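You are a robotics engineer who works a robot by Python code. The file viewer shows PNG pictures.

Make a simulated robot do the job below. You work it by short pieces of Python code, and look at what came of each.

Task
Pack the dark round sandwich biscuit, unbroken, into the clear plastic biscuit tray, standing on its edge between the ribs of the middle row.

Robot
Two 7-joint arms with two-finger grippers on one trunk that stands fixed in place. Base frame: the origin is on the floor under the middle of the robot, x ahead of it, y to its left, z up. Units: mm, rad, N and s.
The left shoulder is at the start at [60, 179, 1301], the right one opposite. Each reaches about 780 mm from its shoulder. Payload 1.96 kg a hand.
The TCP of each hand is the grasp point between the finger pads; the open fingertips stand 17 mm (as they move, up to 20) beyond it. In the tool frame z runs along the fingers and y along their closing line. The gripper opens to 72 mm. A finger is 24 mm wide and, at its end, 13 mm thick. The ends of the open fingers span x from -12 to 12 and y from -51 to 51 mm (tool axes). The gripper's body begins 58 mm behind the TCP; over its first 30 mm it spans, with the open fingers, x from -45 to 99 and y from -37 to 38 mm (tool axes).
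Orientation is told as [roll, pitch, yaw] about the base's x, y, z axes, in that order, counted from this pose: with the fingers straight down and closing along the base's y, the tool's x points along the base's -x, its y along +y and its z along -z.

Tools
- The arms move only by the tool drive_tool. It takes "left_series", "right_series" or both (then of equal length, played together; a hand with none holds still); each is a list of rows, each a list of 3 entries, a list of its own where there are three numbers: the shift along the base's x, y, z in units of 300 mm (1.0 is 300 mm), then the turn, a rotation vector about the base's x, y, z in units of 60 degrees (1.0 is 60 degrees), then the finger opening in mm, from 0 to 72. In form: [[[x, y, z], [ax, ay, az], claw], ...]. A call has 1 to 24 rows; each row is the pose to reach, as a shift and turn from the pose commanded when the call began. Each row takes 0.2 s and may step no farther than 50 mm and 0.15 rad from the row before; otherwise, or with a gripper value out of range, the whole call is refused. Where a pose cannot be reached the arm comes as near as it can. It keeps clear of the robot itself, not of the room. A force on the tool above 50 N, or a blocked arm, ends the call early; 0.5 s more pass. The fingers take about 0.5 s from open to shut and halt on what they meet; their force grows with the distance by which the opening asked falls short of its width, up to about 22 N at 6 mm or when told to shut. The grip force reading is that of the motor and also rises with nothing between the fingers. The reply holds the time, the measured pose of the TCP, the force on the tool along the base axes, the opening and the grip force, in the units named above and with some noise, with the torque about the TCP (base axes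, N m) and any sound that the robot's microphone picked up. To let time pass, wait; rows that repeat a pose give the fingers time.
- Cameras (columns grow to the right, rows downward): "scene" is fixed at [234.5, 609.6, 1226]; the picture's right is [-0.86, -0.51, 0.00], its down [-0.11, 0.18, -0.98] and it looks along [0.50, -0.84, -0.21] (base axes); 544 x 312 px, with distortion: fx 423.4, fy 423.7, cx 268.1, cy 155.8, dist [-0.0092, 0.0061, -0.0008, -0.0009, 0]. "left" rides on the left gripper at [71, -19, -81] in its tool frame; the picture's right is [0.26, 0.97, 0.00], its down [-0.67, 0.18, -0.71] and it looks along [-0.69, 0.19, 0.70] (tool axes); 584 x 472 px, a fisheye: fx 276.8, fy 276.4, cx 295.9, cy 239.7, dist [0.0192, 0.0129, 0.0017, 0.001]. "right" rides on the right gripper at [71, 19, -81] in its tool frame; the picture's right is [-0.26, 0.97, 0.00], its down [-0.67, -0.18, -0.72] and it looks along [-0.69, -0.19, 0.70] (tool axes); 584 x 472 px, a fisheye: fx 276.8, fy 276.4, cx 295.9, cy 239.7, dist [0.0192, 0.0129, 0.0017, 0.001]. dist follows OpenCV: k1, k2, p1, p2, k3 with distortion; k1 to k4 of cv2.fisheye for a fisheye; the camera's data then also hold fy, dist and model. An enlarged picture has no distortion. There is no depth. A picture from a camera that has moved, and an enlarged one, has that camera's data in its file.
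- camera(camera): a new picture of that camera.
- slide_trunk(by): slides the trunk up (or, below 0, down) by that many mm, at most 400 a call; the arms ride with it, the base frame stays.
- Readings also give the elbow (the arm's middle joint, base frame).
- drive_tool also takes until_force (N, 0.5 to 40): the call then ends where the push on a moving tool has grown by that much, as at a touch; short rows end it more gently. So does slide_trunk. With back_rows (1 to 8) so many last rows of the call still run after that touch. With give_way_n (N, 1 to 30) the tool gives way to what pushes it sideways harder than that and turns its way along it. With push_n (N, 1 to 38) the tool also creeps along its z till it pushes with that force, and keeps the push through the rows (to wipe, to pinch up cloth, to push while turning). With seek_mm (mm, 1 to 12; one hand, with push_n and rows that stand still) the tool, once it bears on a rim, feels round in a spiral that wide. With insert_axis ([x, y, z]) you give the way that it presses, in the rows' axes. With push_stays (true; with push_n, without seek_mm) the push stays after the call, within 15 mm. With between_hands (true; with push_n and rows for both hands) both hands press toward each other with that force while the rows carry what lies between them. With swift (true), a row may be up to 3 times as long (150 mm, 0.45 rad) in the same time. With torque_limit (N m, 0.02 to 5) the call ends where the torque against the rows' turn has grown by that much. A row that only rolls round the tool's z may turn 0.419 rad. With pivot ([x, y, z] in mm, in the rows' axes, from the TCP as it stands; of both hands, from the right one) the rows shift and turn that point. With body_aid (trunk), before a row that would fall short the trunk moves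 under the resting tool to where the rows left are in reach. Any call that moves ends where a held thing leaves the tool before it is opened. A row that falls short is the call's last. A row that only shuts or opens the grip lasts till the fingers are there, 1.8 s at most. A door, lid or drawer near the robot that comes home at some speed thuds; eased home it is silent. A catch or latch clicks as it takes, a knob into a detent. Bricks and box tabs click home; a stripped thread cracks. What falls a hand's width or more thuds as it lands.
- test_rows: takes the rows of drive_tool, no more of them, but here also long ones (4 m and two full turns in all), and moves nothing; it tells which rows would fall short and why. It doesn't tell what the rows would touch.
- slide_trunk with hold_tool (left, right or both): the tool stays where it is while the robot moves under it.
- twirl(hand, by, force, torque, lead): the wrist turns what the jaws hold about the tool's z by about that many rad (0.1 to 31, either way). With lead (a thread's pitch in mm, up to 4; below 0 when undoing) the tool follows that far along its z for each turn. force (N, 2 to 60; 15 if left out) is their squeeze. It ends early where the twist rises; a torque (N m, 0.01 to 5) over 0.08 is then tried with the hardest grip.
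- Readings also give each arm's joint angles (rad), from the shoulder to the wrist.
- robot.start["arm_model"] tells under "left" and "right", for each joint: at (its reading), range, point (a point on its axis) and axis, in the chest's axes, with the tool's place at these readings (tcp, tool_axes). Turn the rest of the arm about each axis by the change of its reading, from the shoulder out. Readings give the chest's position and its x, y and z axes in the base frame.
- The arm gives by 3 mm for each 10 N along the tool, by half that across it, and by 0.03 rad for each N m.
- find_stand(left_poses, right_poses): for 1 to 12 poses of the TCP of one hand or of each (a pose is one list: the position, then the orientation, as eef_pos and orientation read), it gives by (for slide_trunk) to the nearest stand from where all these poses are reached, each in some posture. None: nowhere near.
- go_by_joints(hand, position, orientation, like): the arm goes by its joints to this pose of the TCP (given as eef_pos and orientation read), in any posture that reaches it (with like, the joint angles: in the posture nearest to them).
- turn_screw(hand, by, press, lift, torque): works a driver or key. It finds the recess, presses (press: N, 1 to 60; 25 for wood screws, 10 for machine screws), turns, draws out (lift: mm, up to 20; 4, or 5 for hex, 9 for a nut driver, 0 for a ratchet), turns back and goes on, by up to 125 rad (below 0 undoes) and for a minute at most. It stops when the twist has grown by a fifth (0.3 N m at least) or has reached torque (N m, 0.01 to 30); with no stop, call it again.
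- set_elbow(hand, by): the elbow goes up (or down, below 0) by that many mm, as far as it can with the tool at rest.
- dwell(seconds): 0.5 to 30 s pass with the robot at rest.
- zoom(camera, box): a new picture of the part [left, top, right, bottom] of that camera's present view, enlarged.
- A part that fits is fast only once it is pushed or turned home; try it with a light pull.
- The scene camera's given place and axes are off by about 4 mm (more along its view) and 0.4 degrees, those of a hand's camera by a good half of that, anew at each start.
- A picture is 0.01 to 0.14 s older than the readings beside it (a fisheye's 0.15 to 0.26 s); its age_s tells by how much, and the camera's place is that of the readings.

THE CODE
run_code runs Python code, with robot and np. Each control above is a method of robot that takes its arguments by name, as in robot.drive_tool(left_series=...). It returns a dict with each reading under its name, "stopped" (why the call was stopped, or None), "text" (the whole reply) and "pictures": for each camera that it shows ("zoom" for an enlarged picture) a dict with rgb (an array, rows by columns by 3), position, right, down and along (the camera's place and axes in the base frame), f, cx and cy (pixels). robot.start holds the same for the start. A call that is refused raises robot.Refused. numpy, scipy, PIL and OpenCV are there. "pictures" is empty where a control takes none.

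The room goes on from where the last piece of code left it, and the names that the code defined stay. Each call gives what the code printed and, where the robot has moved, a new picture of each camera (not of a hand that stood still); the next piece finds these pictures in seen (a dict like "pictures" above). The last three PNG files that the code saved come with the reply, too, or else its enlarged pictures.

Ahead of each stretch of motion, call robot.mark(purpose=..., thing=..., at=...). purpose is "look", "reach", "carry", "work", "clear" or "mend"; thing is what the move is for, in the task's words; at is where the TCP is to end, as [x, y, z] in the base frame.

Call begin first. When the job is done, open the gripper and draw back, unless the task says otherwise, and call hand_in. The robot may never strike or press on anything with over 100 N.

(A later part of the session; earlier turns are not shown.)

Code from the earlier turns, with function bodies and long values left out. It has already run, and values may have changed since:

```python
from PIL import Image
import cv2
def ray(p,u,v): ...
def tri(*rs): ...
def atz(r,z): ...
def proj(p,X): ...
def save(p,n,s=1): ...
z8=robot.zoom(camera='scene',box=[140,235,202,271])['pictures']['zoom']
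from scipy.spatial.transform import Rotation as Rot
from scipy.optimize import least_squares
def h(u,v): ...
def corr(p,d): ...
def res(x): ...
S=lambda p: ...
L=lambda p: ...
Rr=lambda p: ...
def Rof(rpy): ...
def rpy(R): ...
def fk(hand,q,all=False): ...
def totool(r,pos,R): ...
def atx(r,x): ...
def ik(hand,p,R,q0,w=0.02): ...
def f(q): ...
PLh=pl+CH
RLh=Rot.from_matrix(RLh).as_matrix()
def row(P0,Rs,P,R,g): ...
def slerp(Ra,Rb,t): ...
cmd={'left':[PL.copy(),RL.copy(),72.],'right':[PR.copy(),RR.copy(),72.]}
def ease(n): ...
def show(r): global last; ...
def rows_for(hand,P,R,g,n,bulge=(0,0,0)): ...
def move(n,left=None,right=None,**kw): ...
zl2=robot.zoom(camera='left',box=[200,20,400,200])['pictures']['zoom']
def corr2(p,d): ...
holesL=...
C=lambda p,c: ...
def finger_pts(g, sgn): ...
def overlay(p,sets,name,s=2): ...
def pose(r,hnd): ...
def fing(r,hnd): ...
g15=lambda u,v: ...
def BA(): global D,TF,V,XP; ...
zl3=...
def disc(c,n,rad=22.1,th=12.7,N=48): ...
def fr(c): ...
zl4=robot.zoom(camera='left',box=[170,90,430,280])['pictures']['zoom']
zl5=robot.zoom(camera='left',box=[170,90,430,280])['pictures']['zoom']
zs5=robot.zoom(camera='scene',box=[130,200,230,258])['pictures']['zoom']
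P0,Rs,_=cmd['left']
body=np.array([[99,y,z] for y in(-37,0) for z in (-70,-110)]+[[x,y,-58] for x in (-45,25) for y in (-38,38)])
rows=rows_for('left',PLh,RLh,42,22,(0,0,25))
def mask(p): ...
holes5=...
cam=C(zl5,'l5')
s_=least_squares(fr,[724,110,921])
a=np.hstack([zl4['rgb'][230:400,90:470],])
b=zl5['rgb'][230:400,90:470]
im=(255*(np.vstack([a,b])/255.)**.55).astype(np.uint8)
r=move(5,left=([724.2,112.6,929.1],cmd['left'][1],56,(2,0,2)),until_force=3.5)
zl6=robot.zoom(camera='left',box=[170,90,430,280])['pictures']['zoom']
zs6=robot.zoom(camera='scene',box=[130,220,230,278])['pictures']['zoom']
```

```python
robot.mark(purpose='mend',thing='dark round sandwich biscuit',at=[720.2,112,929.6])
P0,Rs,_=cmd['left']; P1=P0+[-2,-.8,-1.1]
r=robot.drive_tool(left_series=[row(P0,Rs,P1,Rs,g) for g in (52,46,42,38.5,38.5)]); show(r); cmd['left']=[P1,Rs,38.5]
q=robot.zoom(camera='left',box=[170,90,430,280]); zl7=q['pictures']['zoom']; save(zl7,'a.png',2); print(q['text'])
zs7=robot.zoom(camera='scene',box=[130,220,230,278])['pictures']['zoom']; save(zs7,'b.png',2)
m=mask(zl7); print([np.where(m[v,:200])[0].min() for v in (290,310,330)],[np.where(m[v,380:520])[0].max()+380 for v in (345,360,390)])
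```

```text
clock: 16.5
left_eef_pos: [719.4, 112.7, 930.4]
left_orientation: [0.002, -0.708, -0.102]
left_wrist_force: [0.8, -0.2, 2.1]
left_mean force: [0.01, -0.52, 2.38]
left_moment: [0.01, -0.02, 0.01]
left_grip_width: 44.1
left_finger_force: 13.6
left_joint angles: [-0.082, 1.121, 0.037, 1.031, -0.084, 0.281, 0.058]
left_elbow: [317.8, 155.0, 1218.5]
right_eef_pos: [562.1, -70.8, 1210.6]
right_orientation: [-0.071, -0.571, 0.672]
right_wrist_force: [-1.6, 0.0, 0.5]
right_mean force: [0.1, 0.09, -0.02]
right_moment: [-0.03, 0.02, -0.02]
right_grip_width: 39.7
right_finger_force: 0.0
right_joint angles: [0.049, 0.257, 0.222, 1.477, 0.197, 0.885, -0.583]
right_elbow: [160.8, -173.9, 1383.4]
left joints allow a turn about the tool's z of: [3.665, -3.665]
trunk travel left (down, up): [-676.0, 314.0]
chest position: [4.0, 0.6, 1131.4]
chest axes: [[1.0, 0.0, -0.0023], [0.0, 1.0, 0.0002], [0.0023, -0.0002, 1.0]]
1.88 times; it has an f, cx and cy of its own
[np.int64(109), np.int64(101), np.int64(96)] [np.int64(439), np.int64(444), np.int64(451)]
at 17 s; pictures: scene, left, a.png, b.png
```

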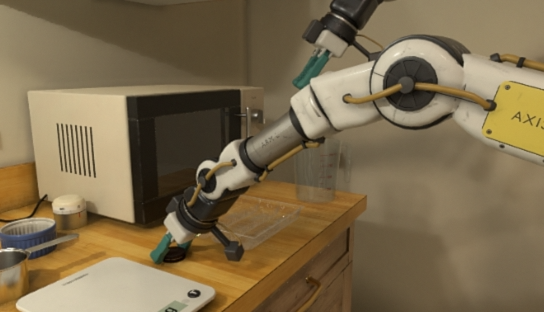

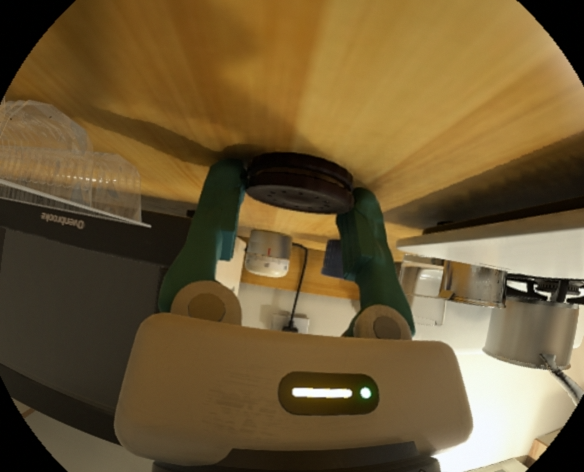

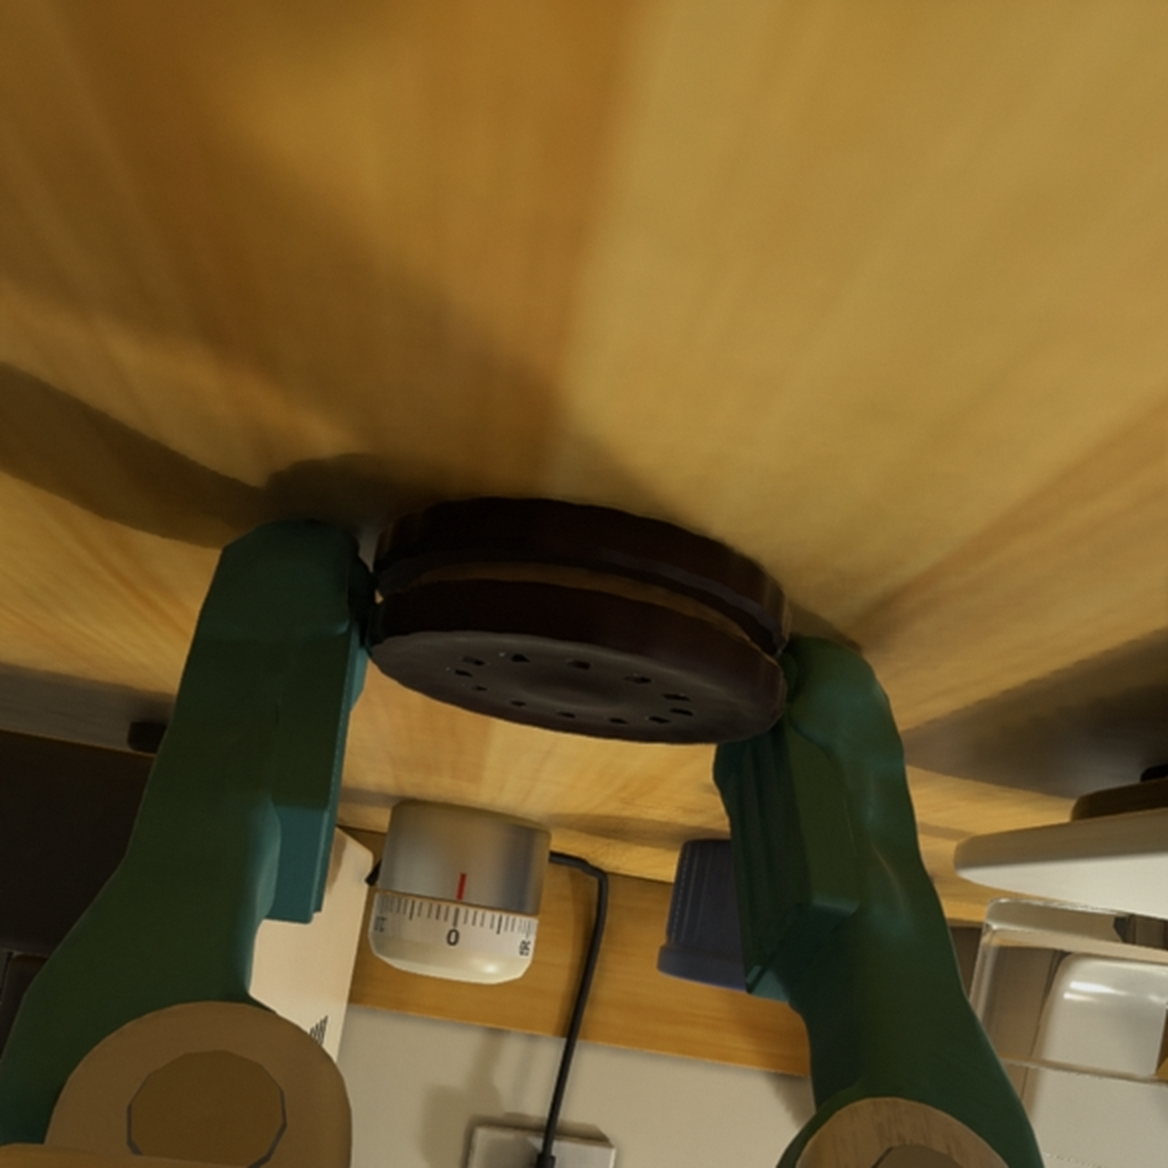

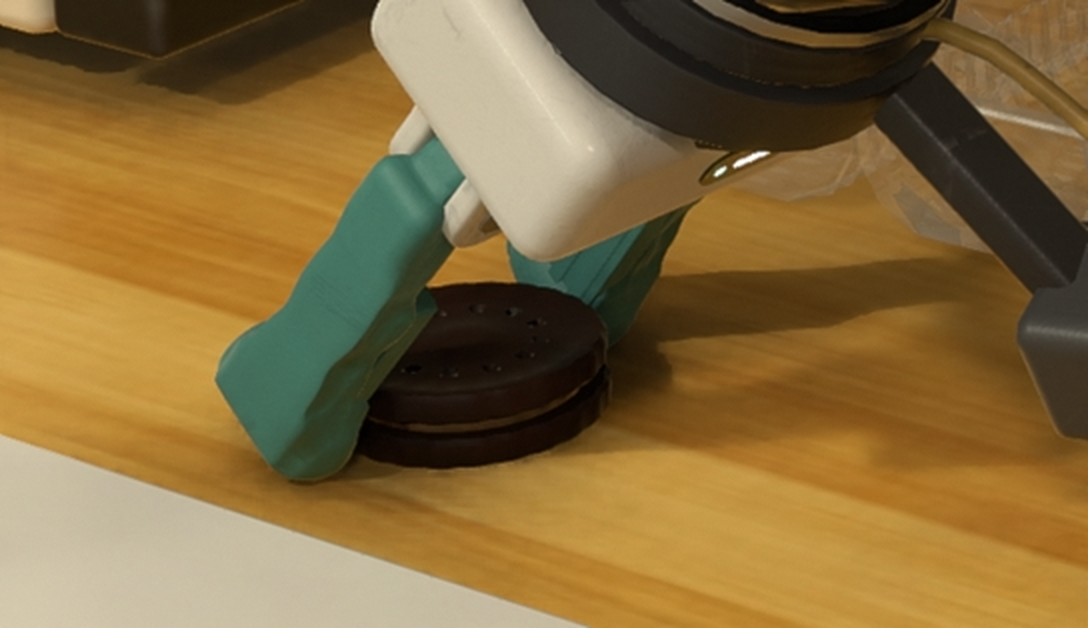

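```python
st7=r; P,R=pose(st7,'left')
for nm,q in [('tip',(348,612)),('base',(328,808)),('tip',(793,700)),('base',(812,905))]:
    print(nm,atx(totool(ray(C(zl7,'l7'),*h(*q)),P,R),7.4))
robot.mark(purpose='carry',thing='dark round sandwich biscuit',at=PLh.round(1).tolist())
r=move(3,left=(cmd['left'][0]+[-1,0,14],cmd['left'][1],38.5))
zl8=robot.zoom(camera='left',box=[170,90,430,280])['pictures']['zoom']; save(zl8,'a.png',2)
zs8=robot.zoom(camera='scene',box=[130,215,230,273])['pictures']['zoom']; save(zs8,'b.png',2)
```

```text
tip [  7.4 -25.    6.7]
base [  7.4 -22.8 -21.4]
tip [ 7.4 24.2  8.8]
base [  7.4  20.6 -22.3]
clock: 17.4
left_eef_pos: [717.6, 112.2, 941.9]
left_orientation: [0.0, -0.705, -0.099]
left_wrist_force: [0.4, 0.7, 0.1]
left_moment: [0.02, 0.0, -0.01]
left_grip_width: 44.1
left_finger_force: 12.8
left_joint angles: [-0.082, 1.082, 0.037, 1.058, -0.082, 0.295, 0.058]
left_elbow: [313.8, 159.0, 1228.0]
right_eef_pos: [562.0, -70.7, 1210.7]
right_orientation: [-0.071, -0.571, 0.672]
right_wrist_force: [-0.4, -0.1, -0.3]
right_moment: [0.0, -0.04, 0.0]
right_grip_width: 39.7
right_finger_force: 0.0
right_joint angles: [0.049, 0.255, 0.222, 1.477, 0.197, 0.885, -0.583]
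right_elbow: [160.8, -173.9, 1383.4]
left joints allow a turn about the tool's z of: [3.665, -3.665]
trunk travel left (down, up): [-676.0, 314.0]
chest position: [4.2, 0.7, 1131.4]
chest axes: [[1.0, 0.0, -0.0025], [0.0, 1.0, 0.0001], [0.0025, -0.0001, 1.0]]
at 17 s; pictures: scene, left, a.png, b.png
```

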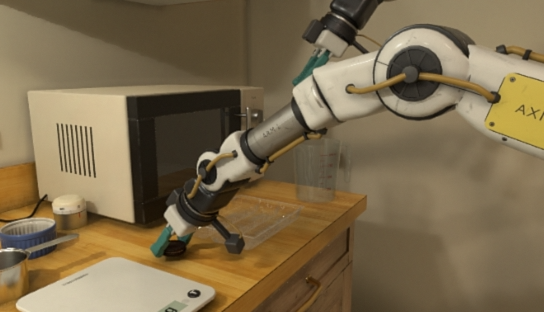

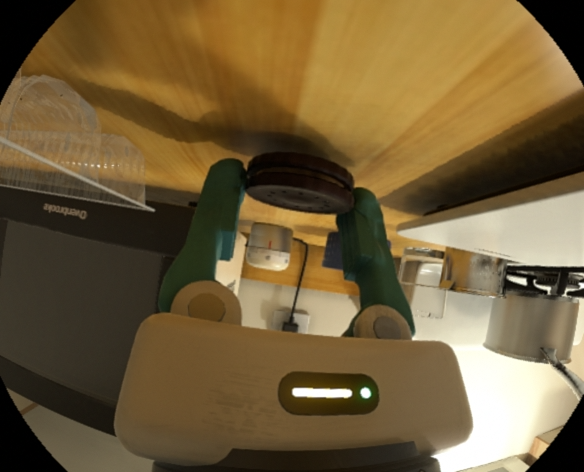

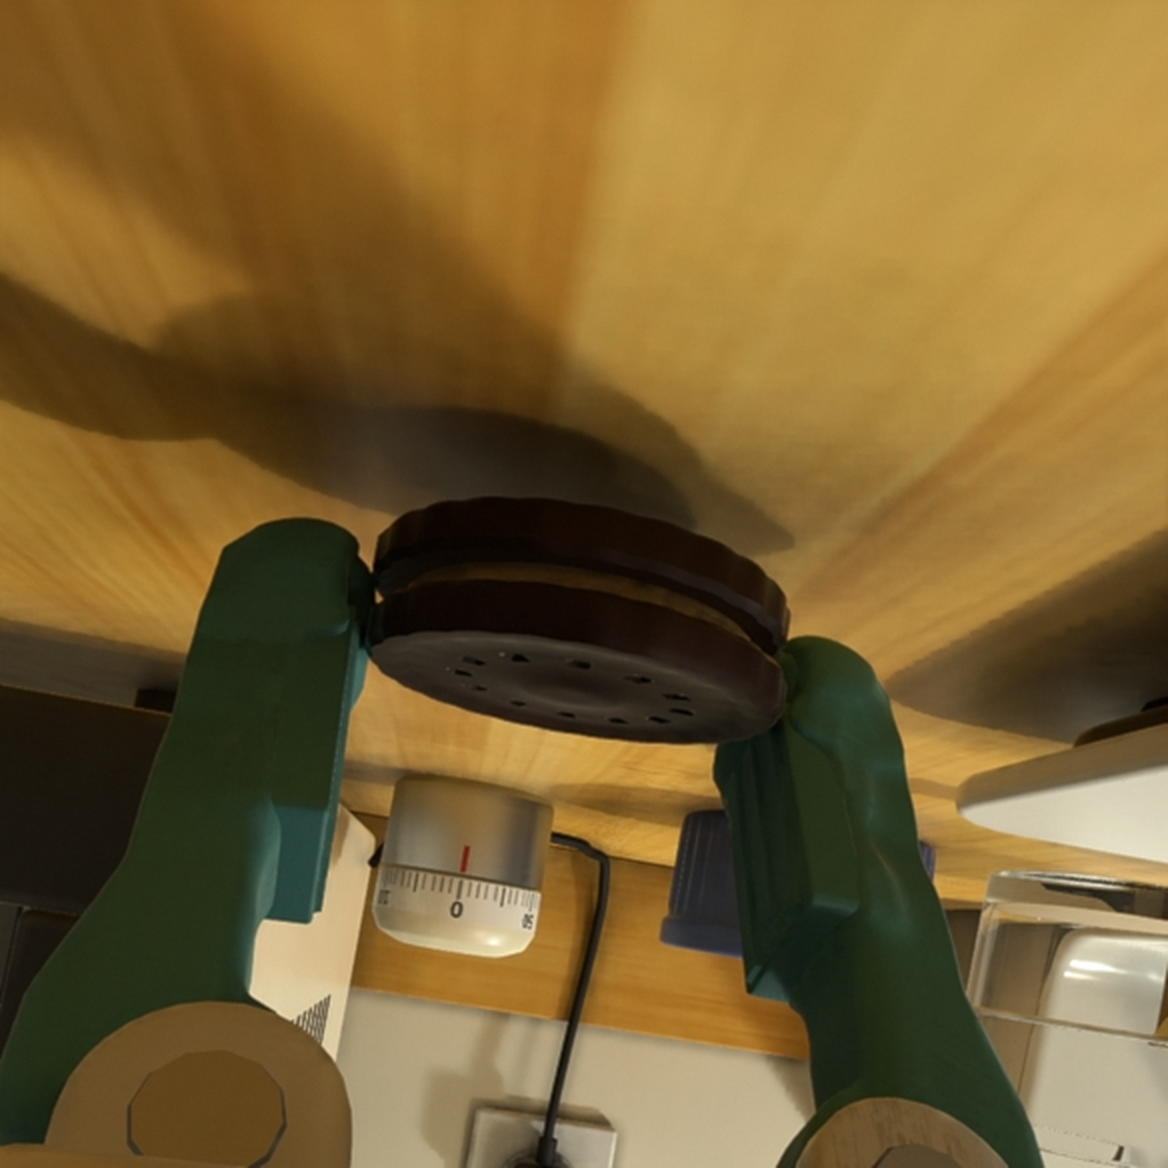

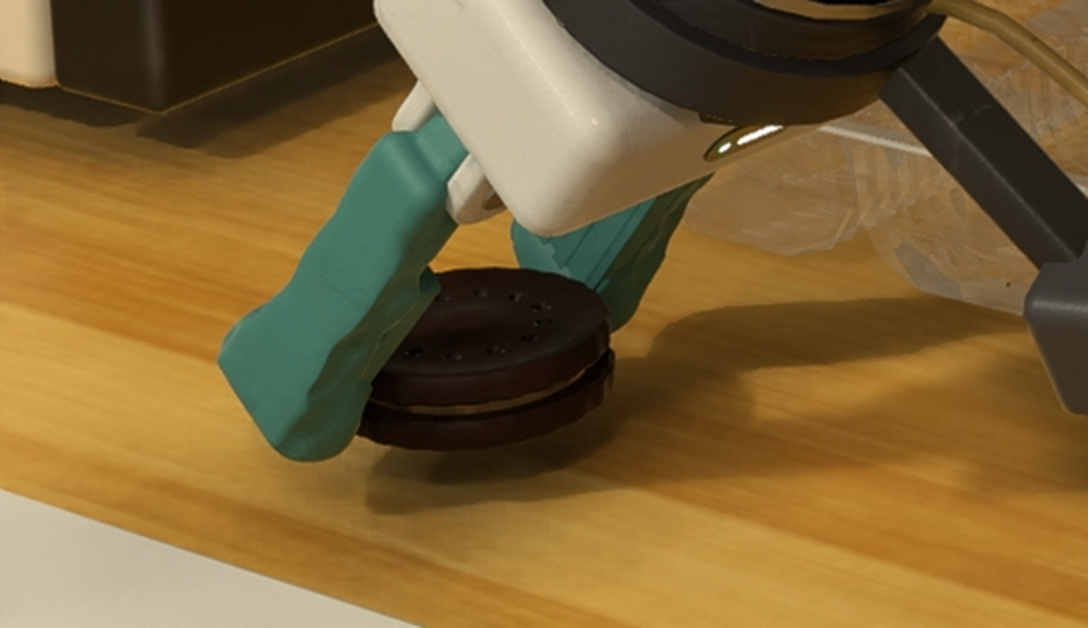

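```python
import time
st8=r
time.sleep(2.0)
zl9=robot.zoom(camera='left',box=[170,90,430,280])['pictures']['zoom']
def shift(a,b,box):
    g=lambda p:cv2.cvtColor(p['rgb'],cv2.COLOR_RGB2GRAY).astype(np.float32)
    A=g(a)[box[1]:box[3],box[0]:box[2]]; W=np.array([[1,0,box[0]],[0,1,box[1]]],np.float32)
    _,W=cv2.findTransformECC(A,g(b),W,cv2.MOTION_TRANSLATION); return (W[:,2]-box[:2]).round(2)
for b in ([215,310,355,366],[230,355,350,378]): print(shift(zl7,zl8,b),shift(zl8,zl9,b))
P0,Rs,_=cmd['left']; bul=np.array([0,10,48])
for t in np.linspace(0,1,11):
    P=P0+(PLh-P0)*t+4*t*(1-t)*bul; R=slerp(Rs,RLh,t); X=body@R.T+P
    print(round(t,1),P.round(),'low',X[X[:,2].argmin()].round(),'wrist',(P-188*R[:,2]).round())
rows=rows_for('left',PLh,RLh,38.5,23,bul); print(robot.test_rows(left_series=rows)['text'])
```

```text
[-0.13 -0.12] [-0.05 -0.07]
[-0.32 -0.01] [-0.14 -0.  ]
0.0 [721. 112. 942.] low [597.  87. 931.] wrist [ 600.  124. 1085.]
0.1 [709. 101. 978.] low [594. 125. 946.] wrist [ 568.  133. 1097.]
0.2 [ 697.   90. 1009.] low [592. 124. 958.] wrist [ 542.  141. 1102.]
0.3 [ 685.   78. 1037.] low [579.  87. 967.] wrist [ 523.  149. 1101.]
0.4 [ 672.   65. 1061.] low [581.  81. 974.] wrist [ 511.  156. 1095.]
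0.5 [ 660.   52. 1081.] low [587.  73. 980.] wrist [ 506.  160. 1084.]
0.6 [ 648.   37. 1098.] low [566.  87. 979.] wrist [ 508.  161. 1071.]
0.7 [ 636.   22. 1110.] low [580.  74. 978.] wrist [ 517.  158. 1057.]
0.8 [ 623.    6. 1119.] low [596.  57. 977.] wrist [ 530.  150. 1042.]
0.9 [ 611.  -10. 1124.] low [614.  36. 978.] wrist [ 548.  139. 1028.]
1.0 [ 599.  -28. 1125.] low [630.  11. 980.] wrist [ 569.  122. 1015.]
every row is in reach
at 17 s; pictures: scene, 106_zoom.png
```

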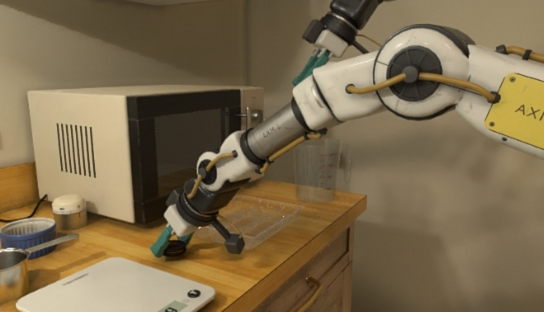

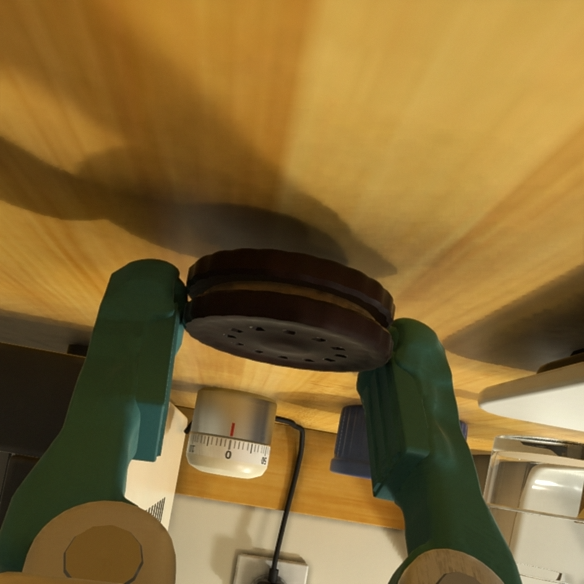

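```python
robot.mark(purpose='carry',thing='dark round sandwich biscuit',at=PLh.round(1).tolist())
r=move(23,left=(PLh,RLh,38.5,bul)); st10=r
zl10=robot.zoom(camera='left',box=[170,90,430,280])['pictures']['zoom']; save(zl10,'a.png',2)
zr10=robot.zoom(camera='right',box=[180,60,420,290])['pictures']['zoom']; save(zr10,'b.png',2)
zs10=robot.zoom(camera='scene',box=[230,50,350,140])['pictures']['zoom']; save(zs10,'c.png',2)
```

```text
clock: 22.2
left_eef_pos: [596.4, -28.8, 1126.5]
left_orientation: [2.392, -0.652, 2.759]
left_wrist_force: [0.4, 0.1, -0.2]
left_moment: [0.0, 0.02, 0.0]
left_grip_width: 44.1
left_finger_force: 14.0
left_joint angles: [0.354, 1.33, 0.813, 1.211, -1.621, -1.401, -0.077]
left_elbow: [320.0, 248.4, 1173.2]
right_eef_pos: [562.2, -70.5, 1210.6]
right_orientation: [-0.071, -0.571, 0.672]
right_wrist_force: [-0.3, -0.5, 0.4]
right_moment: [0.03, 0.02, -0.01]
right_grip_width: 39.7
right_finger_force: 0.1
right_joint angles: [0.049, 0.255, 0.222, 1.477, 0.197, 0.885, -0.583]
right_elbow: [160.8, -173.9, 1383.4]
left joints allow a turn about the tool's z of: [2.967, -2.967]
trunk travel left (down, up): [-676.0, 314.0]
chest position: [4.3, 0.9, 1131.4]
chest axes: [[1.0, 0.0, -0.0025], [0.0, 1.0, -0.0001], [0.0025, 0.0001, 1.0]]
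at 22 s; pictures: scene, left, a.png, b.png, c.png
```

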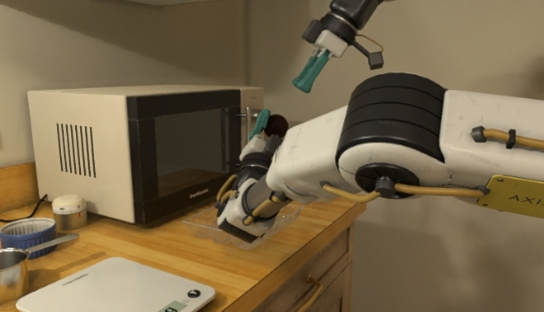

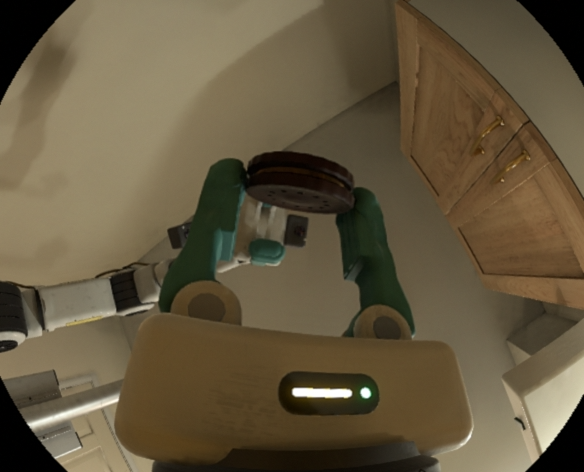

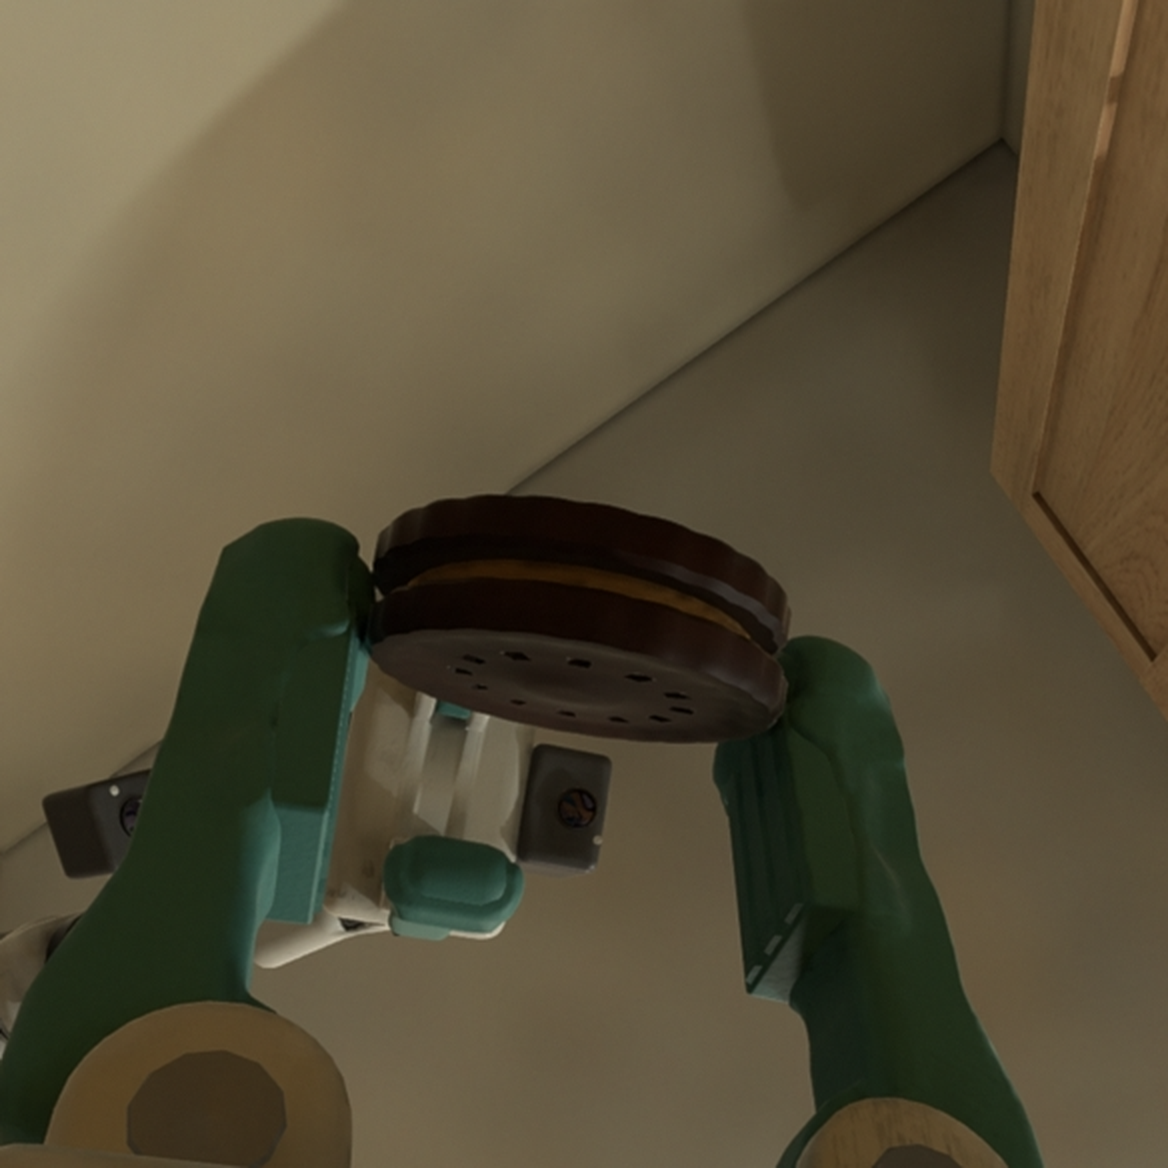

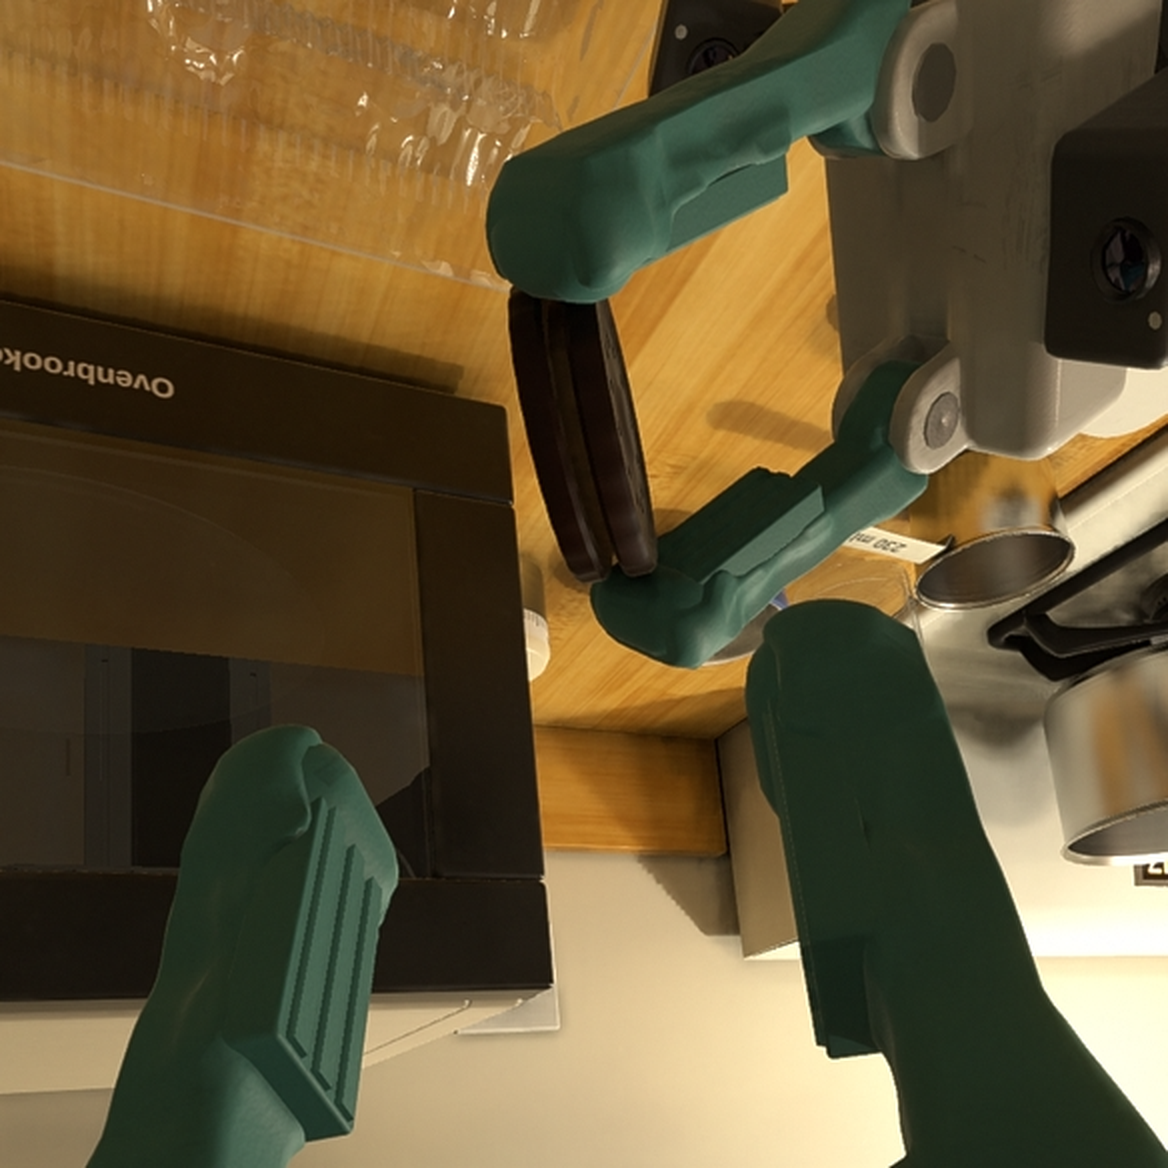

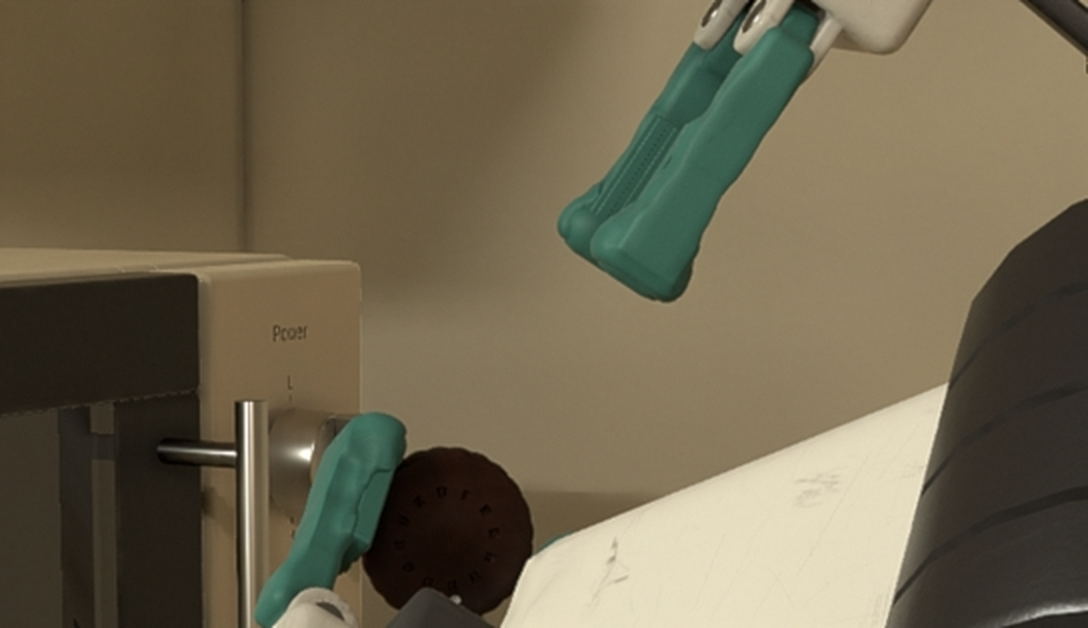

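```python
from scipy.spatial import ConvexHull
def sil_res(cam,c,n,pts,rad=22.1,th=12.7):
    uv=proj(cam,disc(c,n,rad,th,120)); E=ConvexHull(uv).equations
    sc_=((c-cam['position'])@cam['along'])/cam['f']
    return [(E[:,:2]@np.array(h(*q))+E[:,2]).max()*sc_ for q in pts]
silL=[(377,545),(410,512),(470,496),(540,496),(620,510),(700,541),(765,581),(790,615),(787,695),(760,732),(700,742),(620,740),(520,724),(440,700),(390,675),(371,645)]
silR=[(509,320),(514,380),(530,460),(552,530),(572,572),(590,583),(645,574),(657,555),(650,480),(635,400),(612,315)]
silS=[(450,447),(490,458),(520,490),(533,530),(415,455),(365,572),(385,600),(495,608)]
def fitb(vs,c0,n0):
    def f(x):
        n=Rot.from_rotvec(x[3:]).apply(n0); return np.r_[np.concatenate([np.array(sil_res(cam,x[:3],n,p))*w for cam,p,w in vs]),x[3:]*2]
    s=least_squares(f,np.r_[c0,0,0,0],x_scale=[1,1,1,.05,.05,.05],diff_step=None); return s.x[:3],Rot.from_rotvec(s.x[3:]).apply(n0),np.sqrt(np.mean(s.fun**2))
Pl,Rl=pose(st10,'left'); Pr,Rr2=pose(st10,'right'); P7,R7=pose(st7,'left')
n0=Rl@R7.T@[0,0,1]; c0=Pl+Rl@R7.T@(np.array([722.5,112.4,915])-P7)
def rep(nm,c,n,e=0): print(nm,c.round(1),n.round(3),round(e,2),'in right tool',(Rr2.T@(c-Pr)).round(1),(Rr2.T@n).round(3),'in left',(Rl.T@(c-Pl)).round(1))
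rep('prior',c0,n0)
cL,cR,cS=C(zl10,'lx'),C(zr10,'rx'),C(zs10,'s')
rep('L',*fitb([(cL,silL,1)],c0,n0)); rep('R+S',*fitb([(cR,silR,1),(cS,silS,.5)],c0,n0))
cB,nB,e=fitb([(cL,silL,1),(cR,silR,1),(cS,silS,.5)],c0,n0); rep('all',cB,nB,e)
print('left closing axis in right tool',Rr2.T@Rl[:,1])
for cam,nm in ((cL,'a.png'),(cR,'b.png'),(cS,'c.png')): overlay(cam,[(disc(cB,nB),(0,255,0)),(fing(st10,'left'),(255,0,0)),(fing(st10,'right'),(255,255,0))],nm,1.5)
```

```text
prior [ 604.2  -42.  1129.8] [-0.598  0.8   -0.047] 0 in right tool [ 1.1  2.9 95.3] [ 0.     1.    -0.016] in left [ 7.6 -0.  13.7]
L [ 604.1  -40.8 1130. ] [-0.618  0.786 -0.027] 0.48 in right tool [ 0.4  3.9 95.5] [ 0.01   0.999 -0.046] in left [ 7.2  0.7 12.8]
R+S [ 604.   -39.4 1127. ] [-0.608  0.793 -0.044] 0.31 in right tool [ 1.4  5.4 98.3] [ 0.009  1.    -0.024] in left [ 8.4 -0.3  9.9]
all [ 604.3  -39.3 1127.1] [-0.613  0.79  -0.024] 0.57 in right tool [ 1.   5.2 98.5] [ 0.002  0.999 -0.044] in left [ 8.6  0.  10. ]
left closing axis in right tool [-0.99999763  0.001635   -0.00143425]
at 22 s; pictures: a.png, b.png, c.png
```

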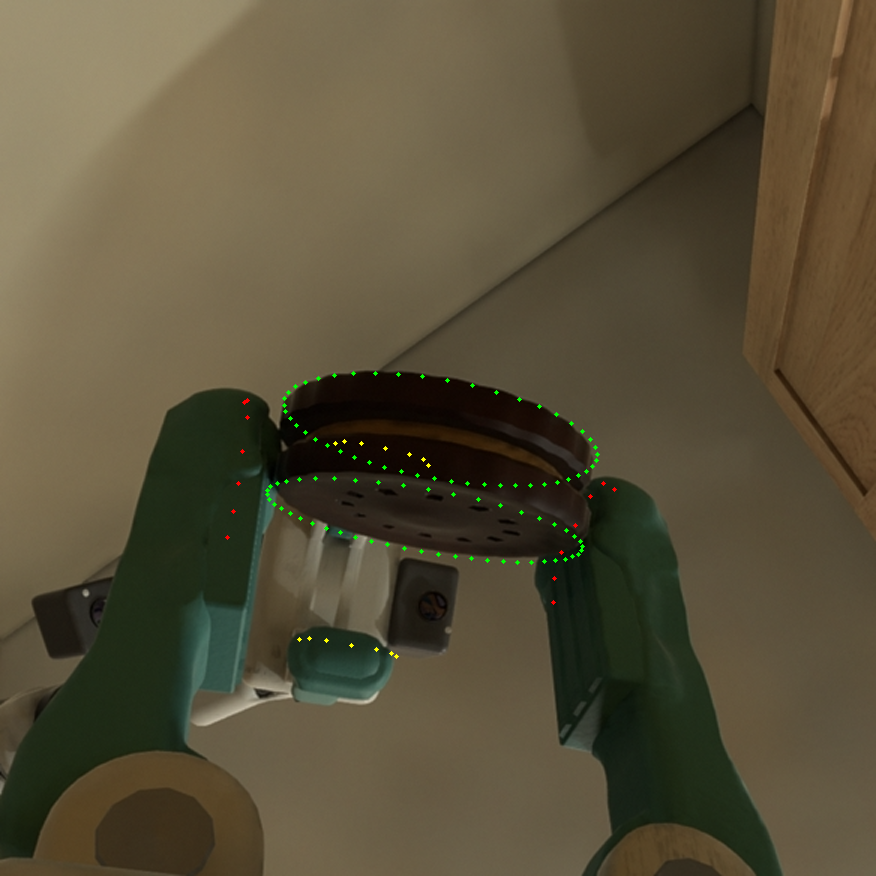

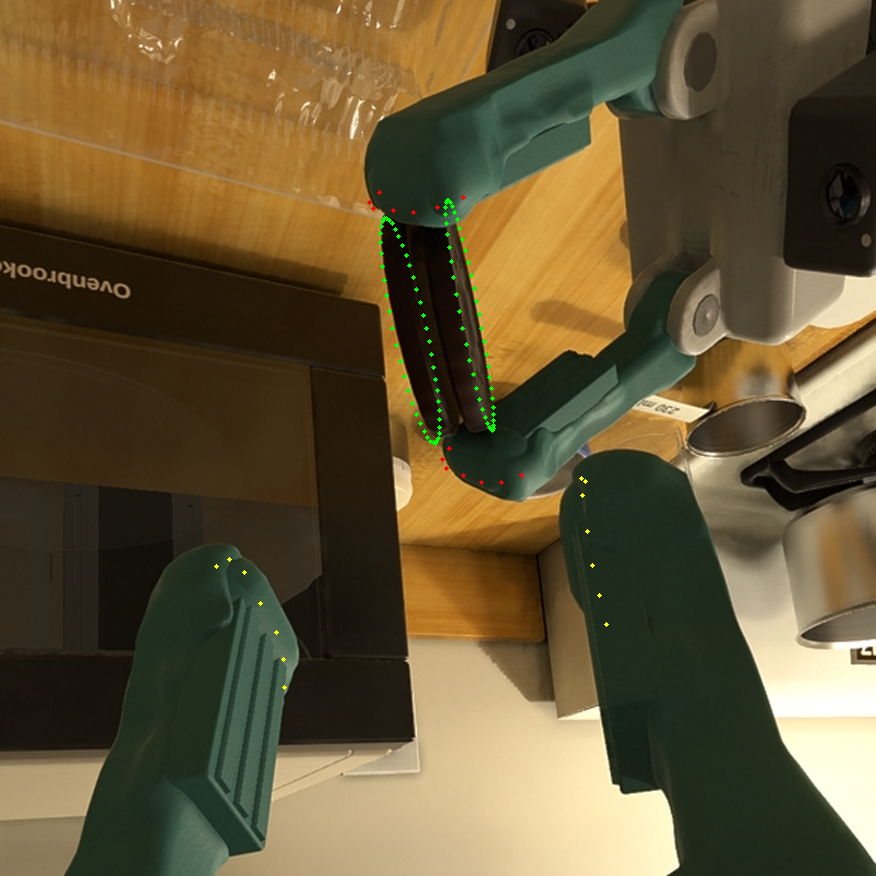

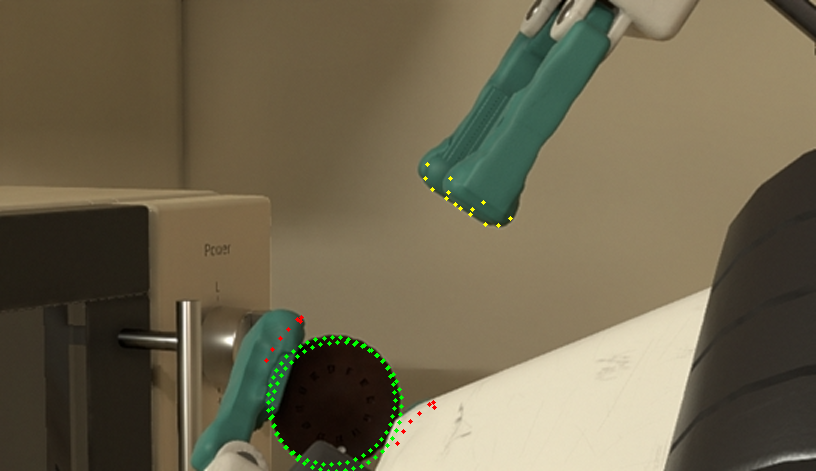

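```python
dR=Rr2@np.array([1.,4.5,83.5])
tg=(cmd['right'][0]+dR,cmd['right'][1],26)
t=robot.test_rows(right_series=rows_for('right',*tg,7,Rr2@[0,1.,0])); print(t['text'])
if 'every row' in t['text']:
    robot.mark(purpose='reach',thing='dark round sandwich biscuit',at=(Pr+dR).round(1).tolist())
    r=move(7,right=tg+(Rr2@[0,1.,0],)); st11=r
    zl11=robot.zoom(camera='left',box=[170,90,430,280])['pictures']['zoom']; save(zl11,'a.png',2)
    zr11=robot.zoom(camera='right',box=[190,100,410,300])['pictures']['zoom']; save(zr11,'b.png',2)
    zs11=robot.zoom(camera='scene',box=[235,85,325,145])['pictures']['zoom']; save(zs11,'c.png',2)
```

```text
every row is in reach
clock: 23.9
left_eef_pos: [596.5, -28.7, 1126.5]
left_orientation: [2.392, -0.656, 2.759]
left_wrist_force: [0.0, -0.3, 0.1]
left_moment: [-0.01, -0.03, -0.02]
left_grip_width: 44.1
left_finger_force: 13.1
left_joint angles: [0.356, 1.328, 0.813, 1.215, -1.62, -1.401, -0.079]
left_elbow: [320.0, 248.4, 1173.2]
right_eef_pos: [596.5, -42.5, 1139.4]
right_orientation: [-0.068, -0.569, 0.671]
right_wrist_force: [-0.6, 0.8, -0.8]
right_moment: [0.02, 0.01, -0.05]
right_grip_width: 26.1
right_finger_force: 0.2
right_joint angles: [-0.023, 0.443, 0.218, 1.445, 0.14, 0.721, -0.536]
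right_elbow: [204.1, -170.3, 1359.6]
right joints allow a turn about the tool's z of: [3.84, -3.142]
trunk travel left (down, up): [-676.0, 314.0]
chest position: [4.6, 1.0, 1131.4]
chest axes: [[1.0, 0.0, -0.0028], [0.0, 1.0, -0.0002], [0.0028, 0.0002, 1.0]]
at 24 s; pictures: scene, right, a.png, b.png, c.png
```

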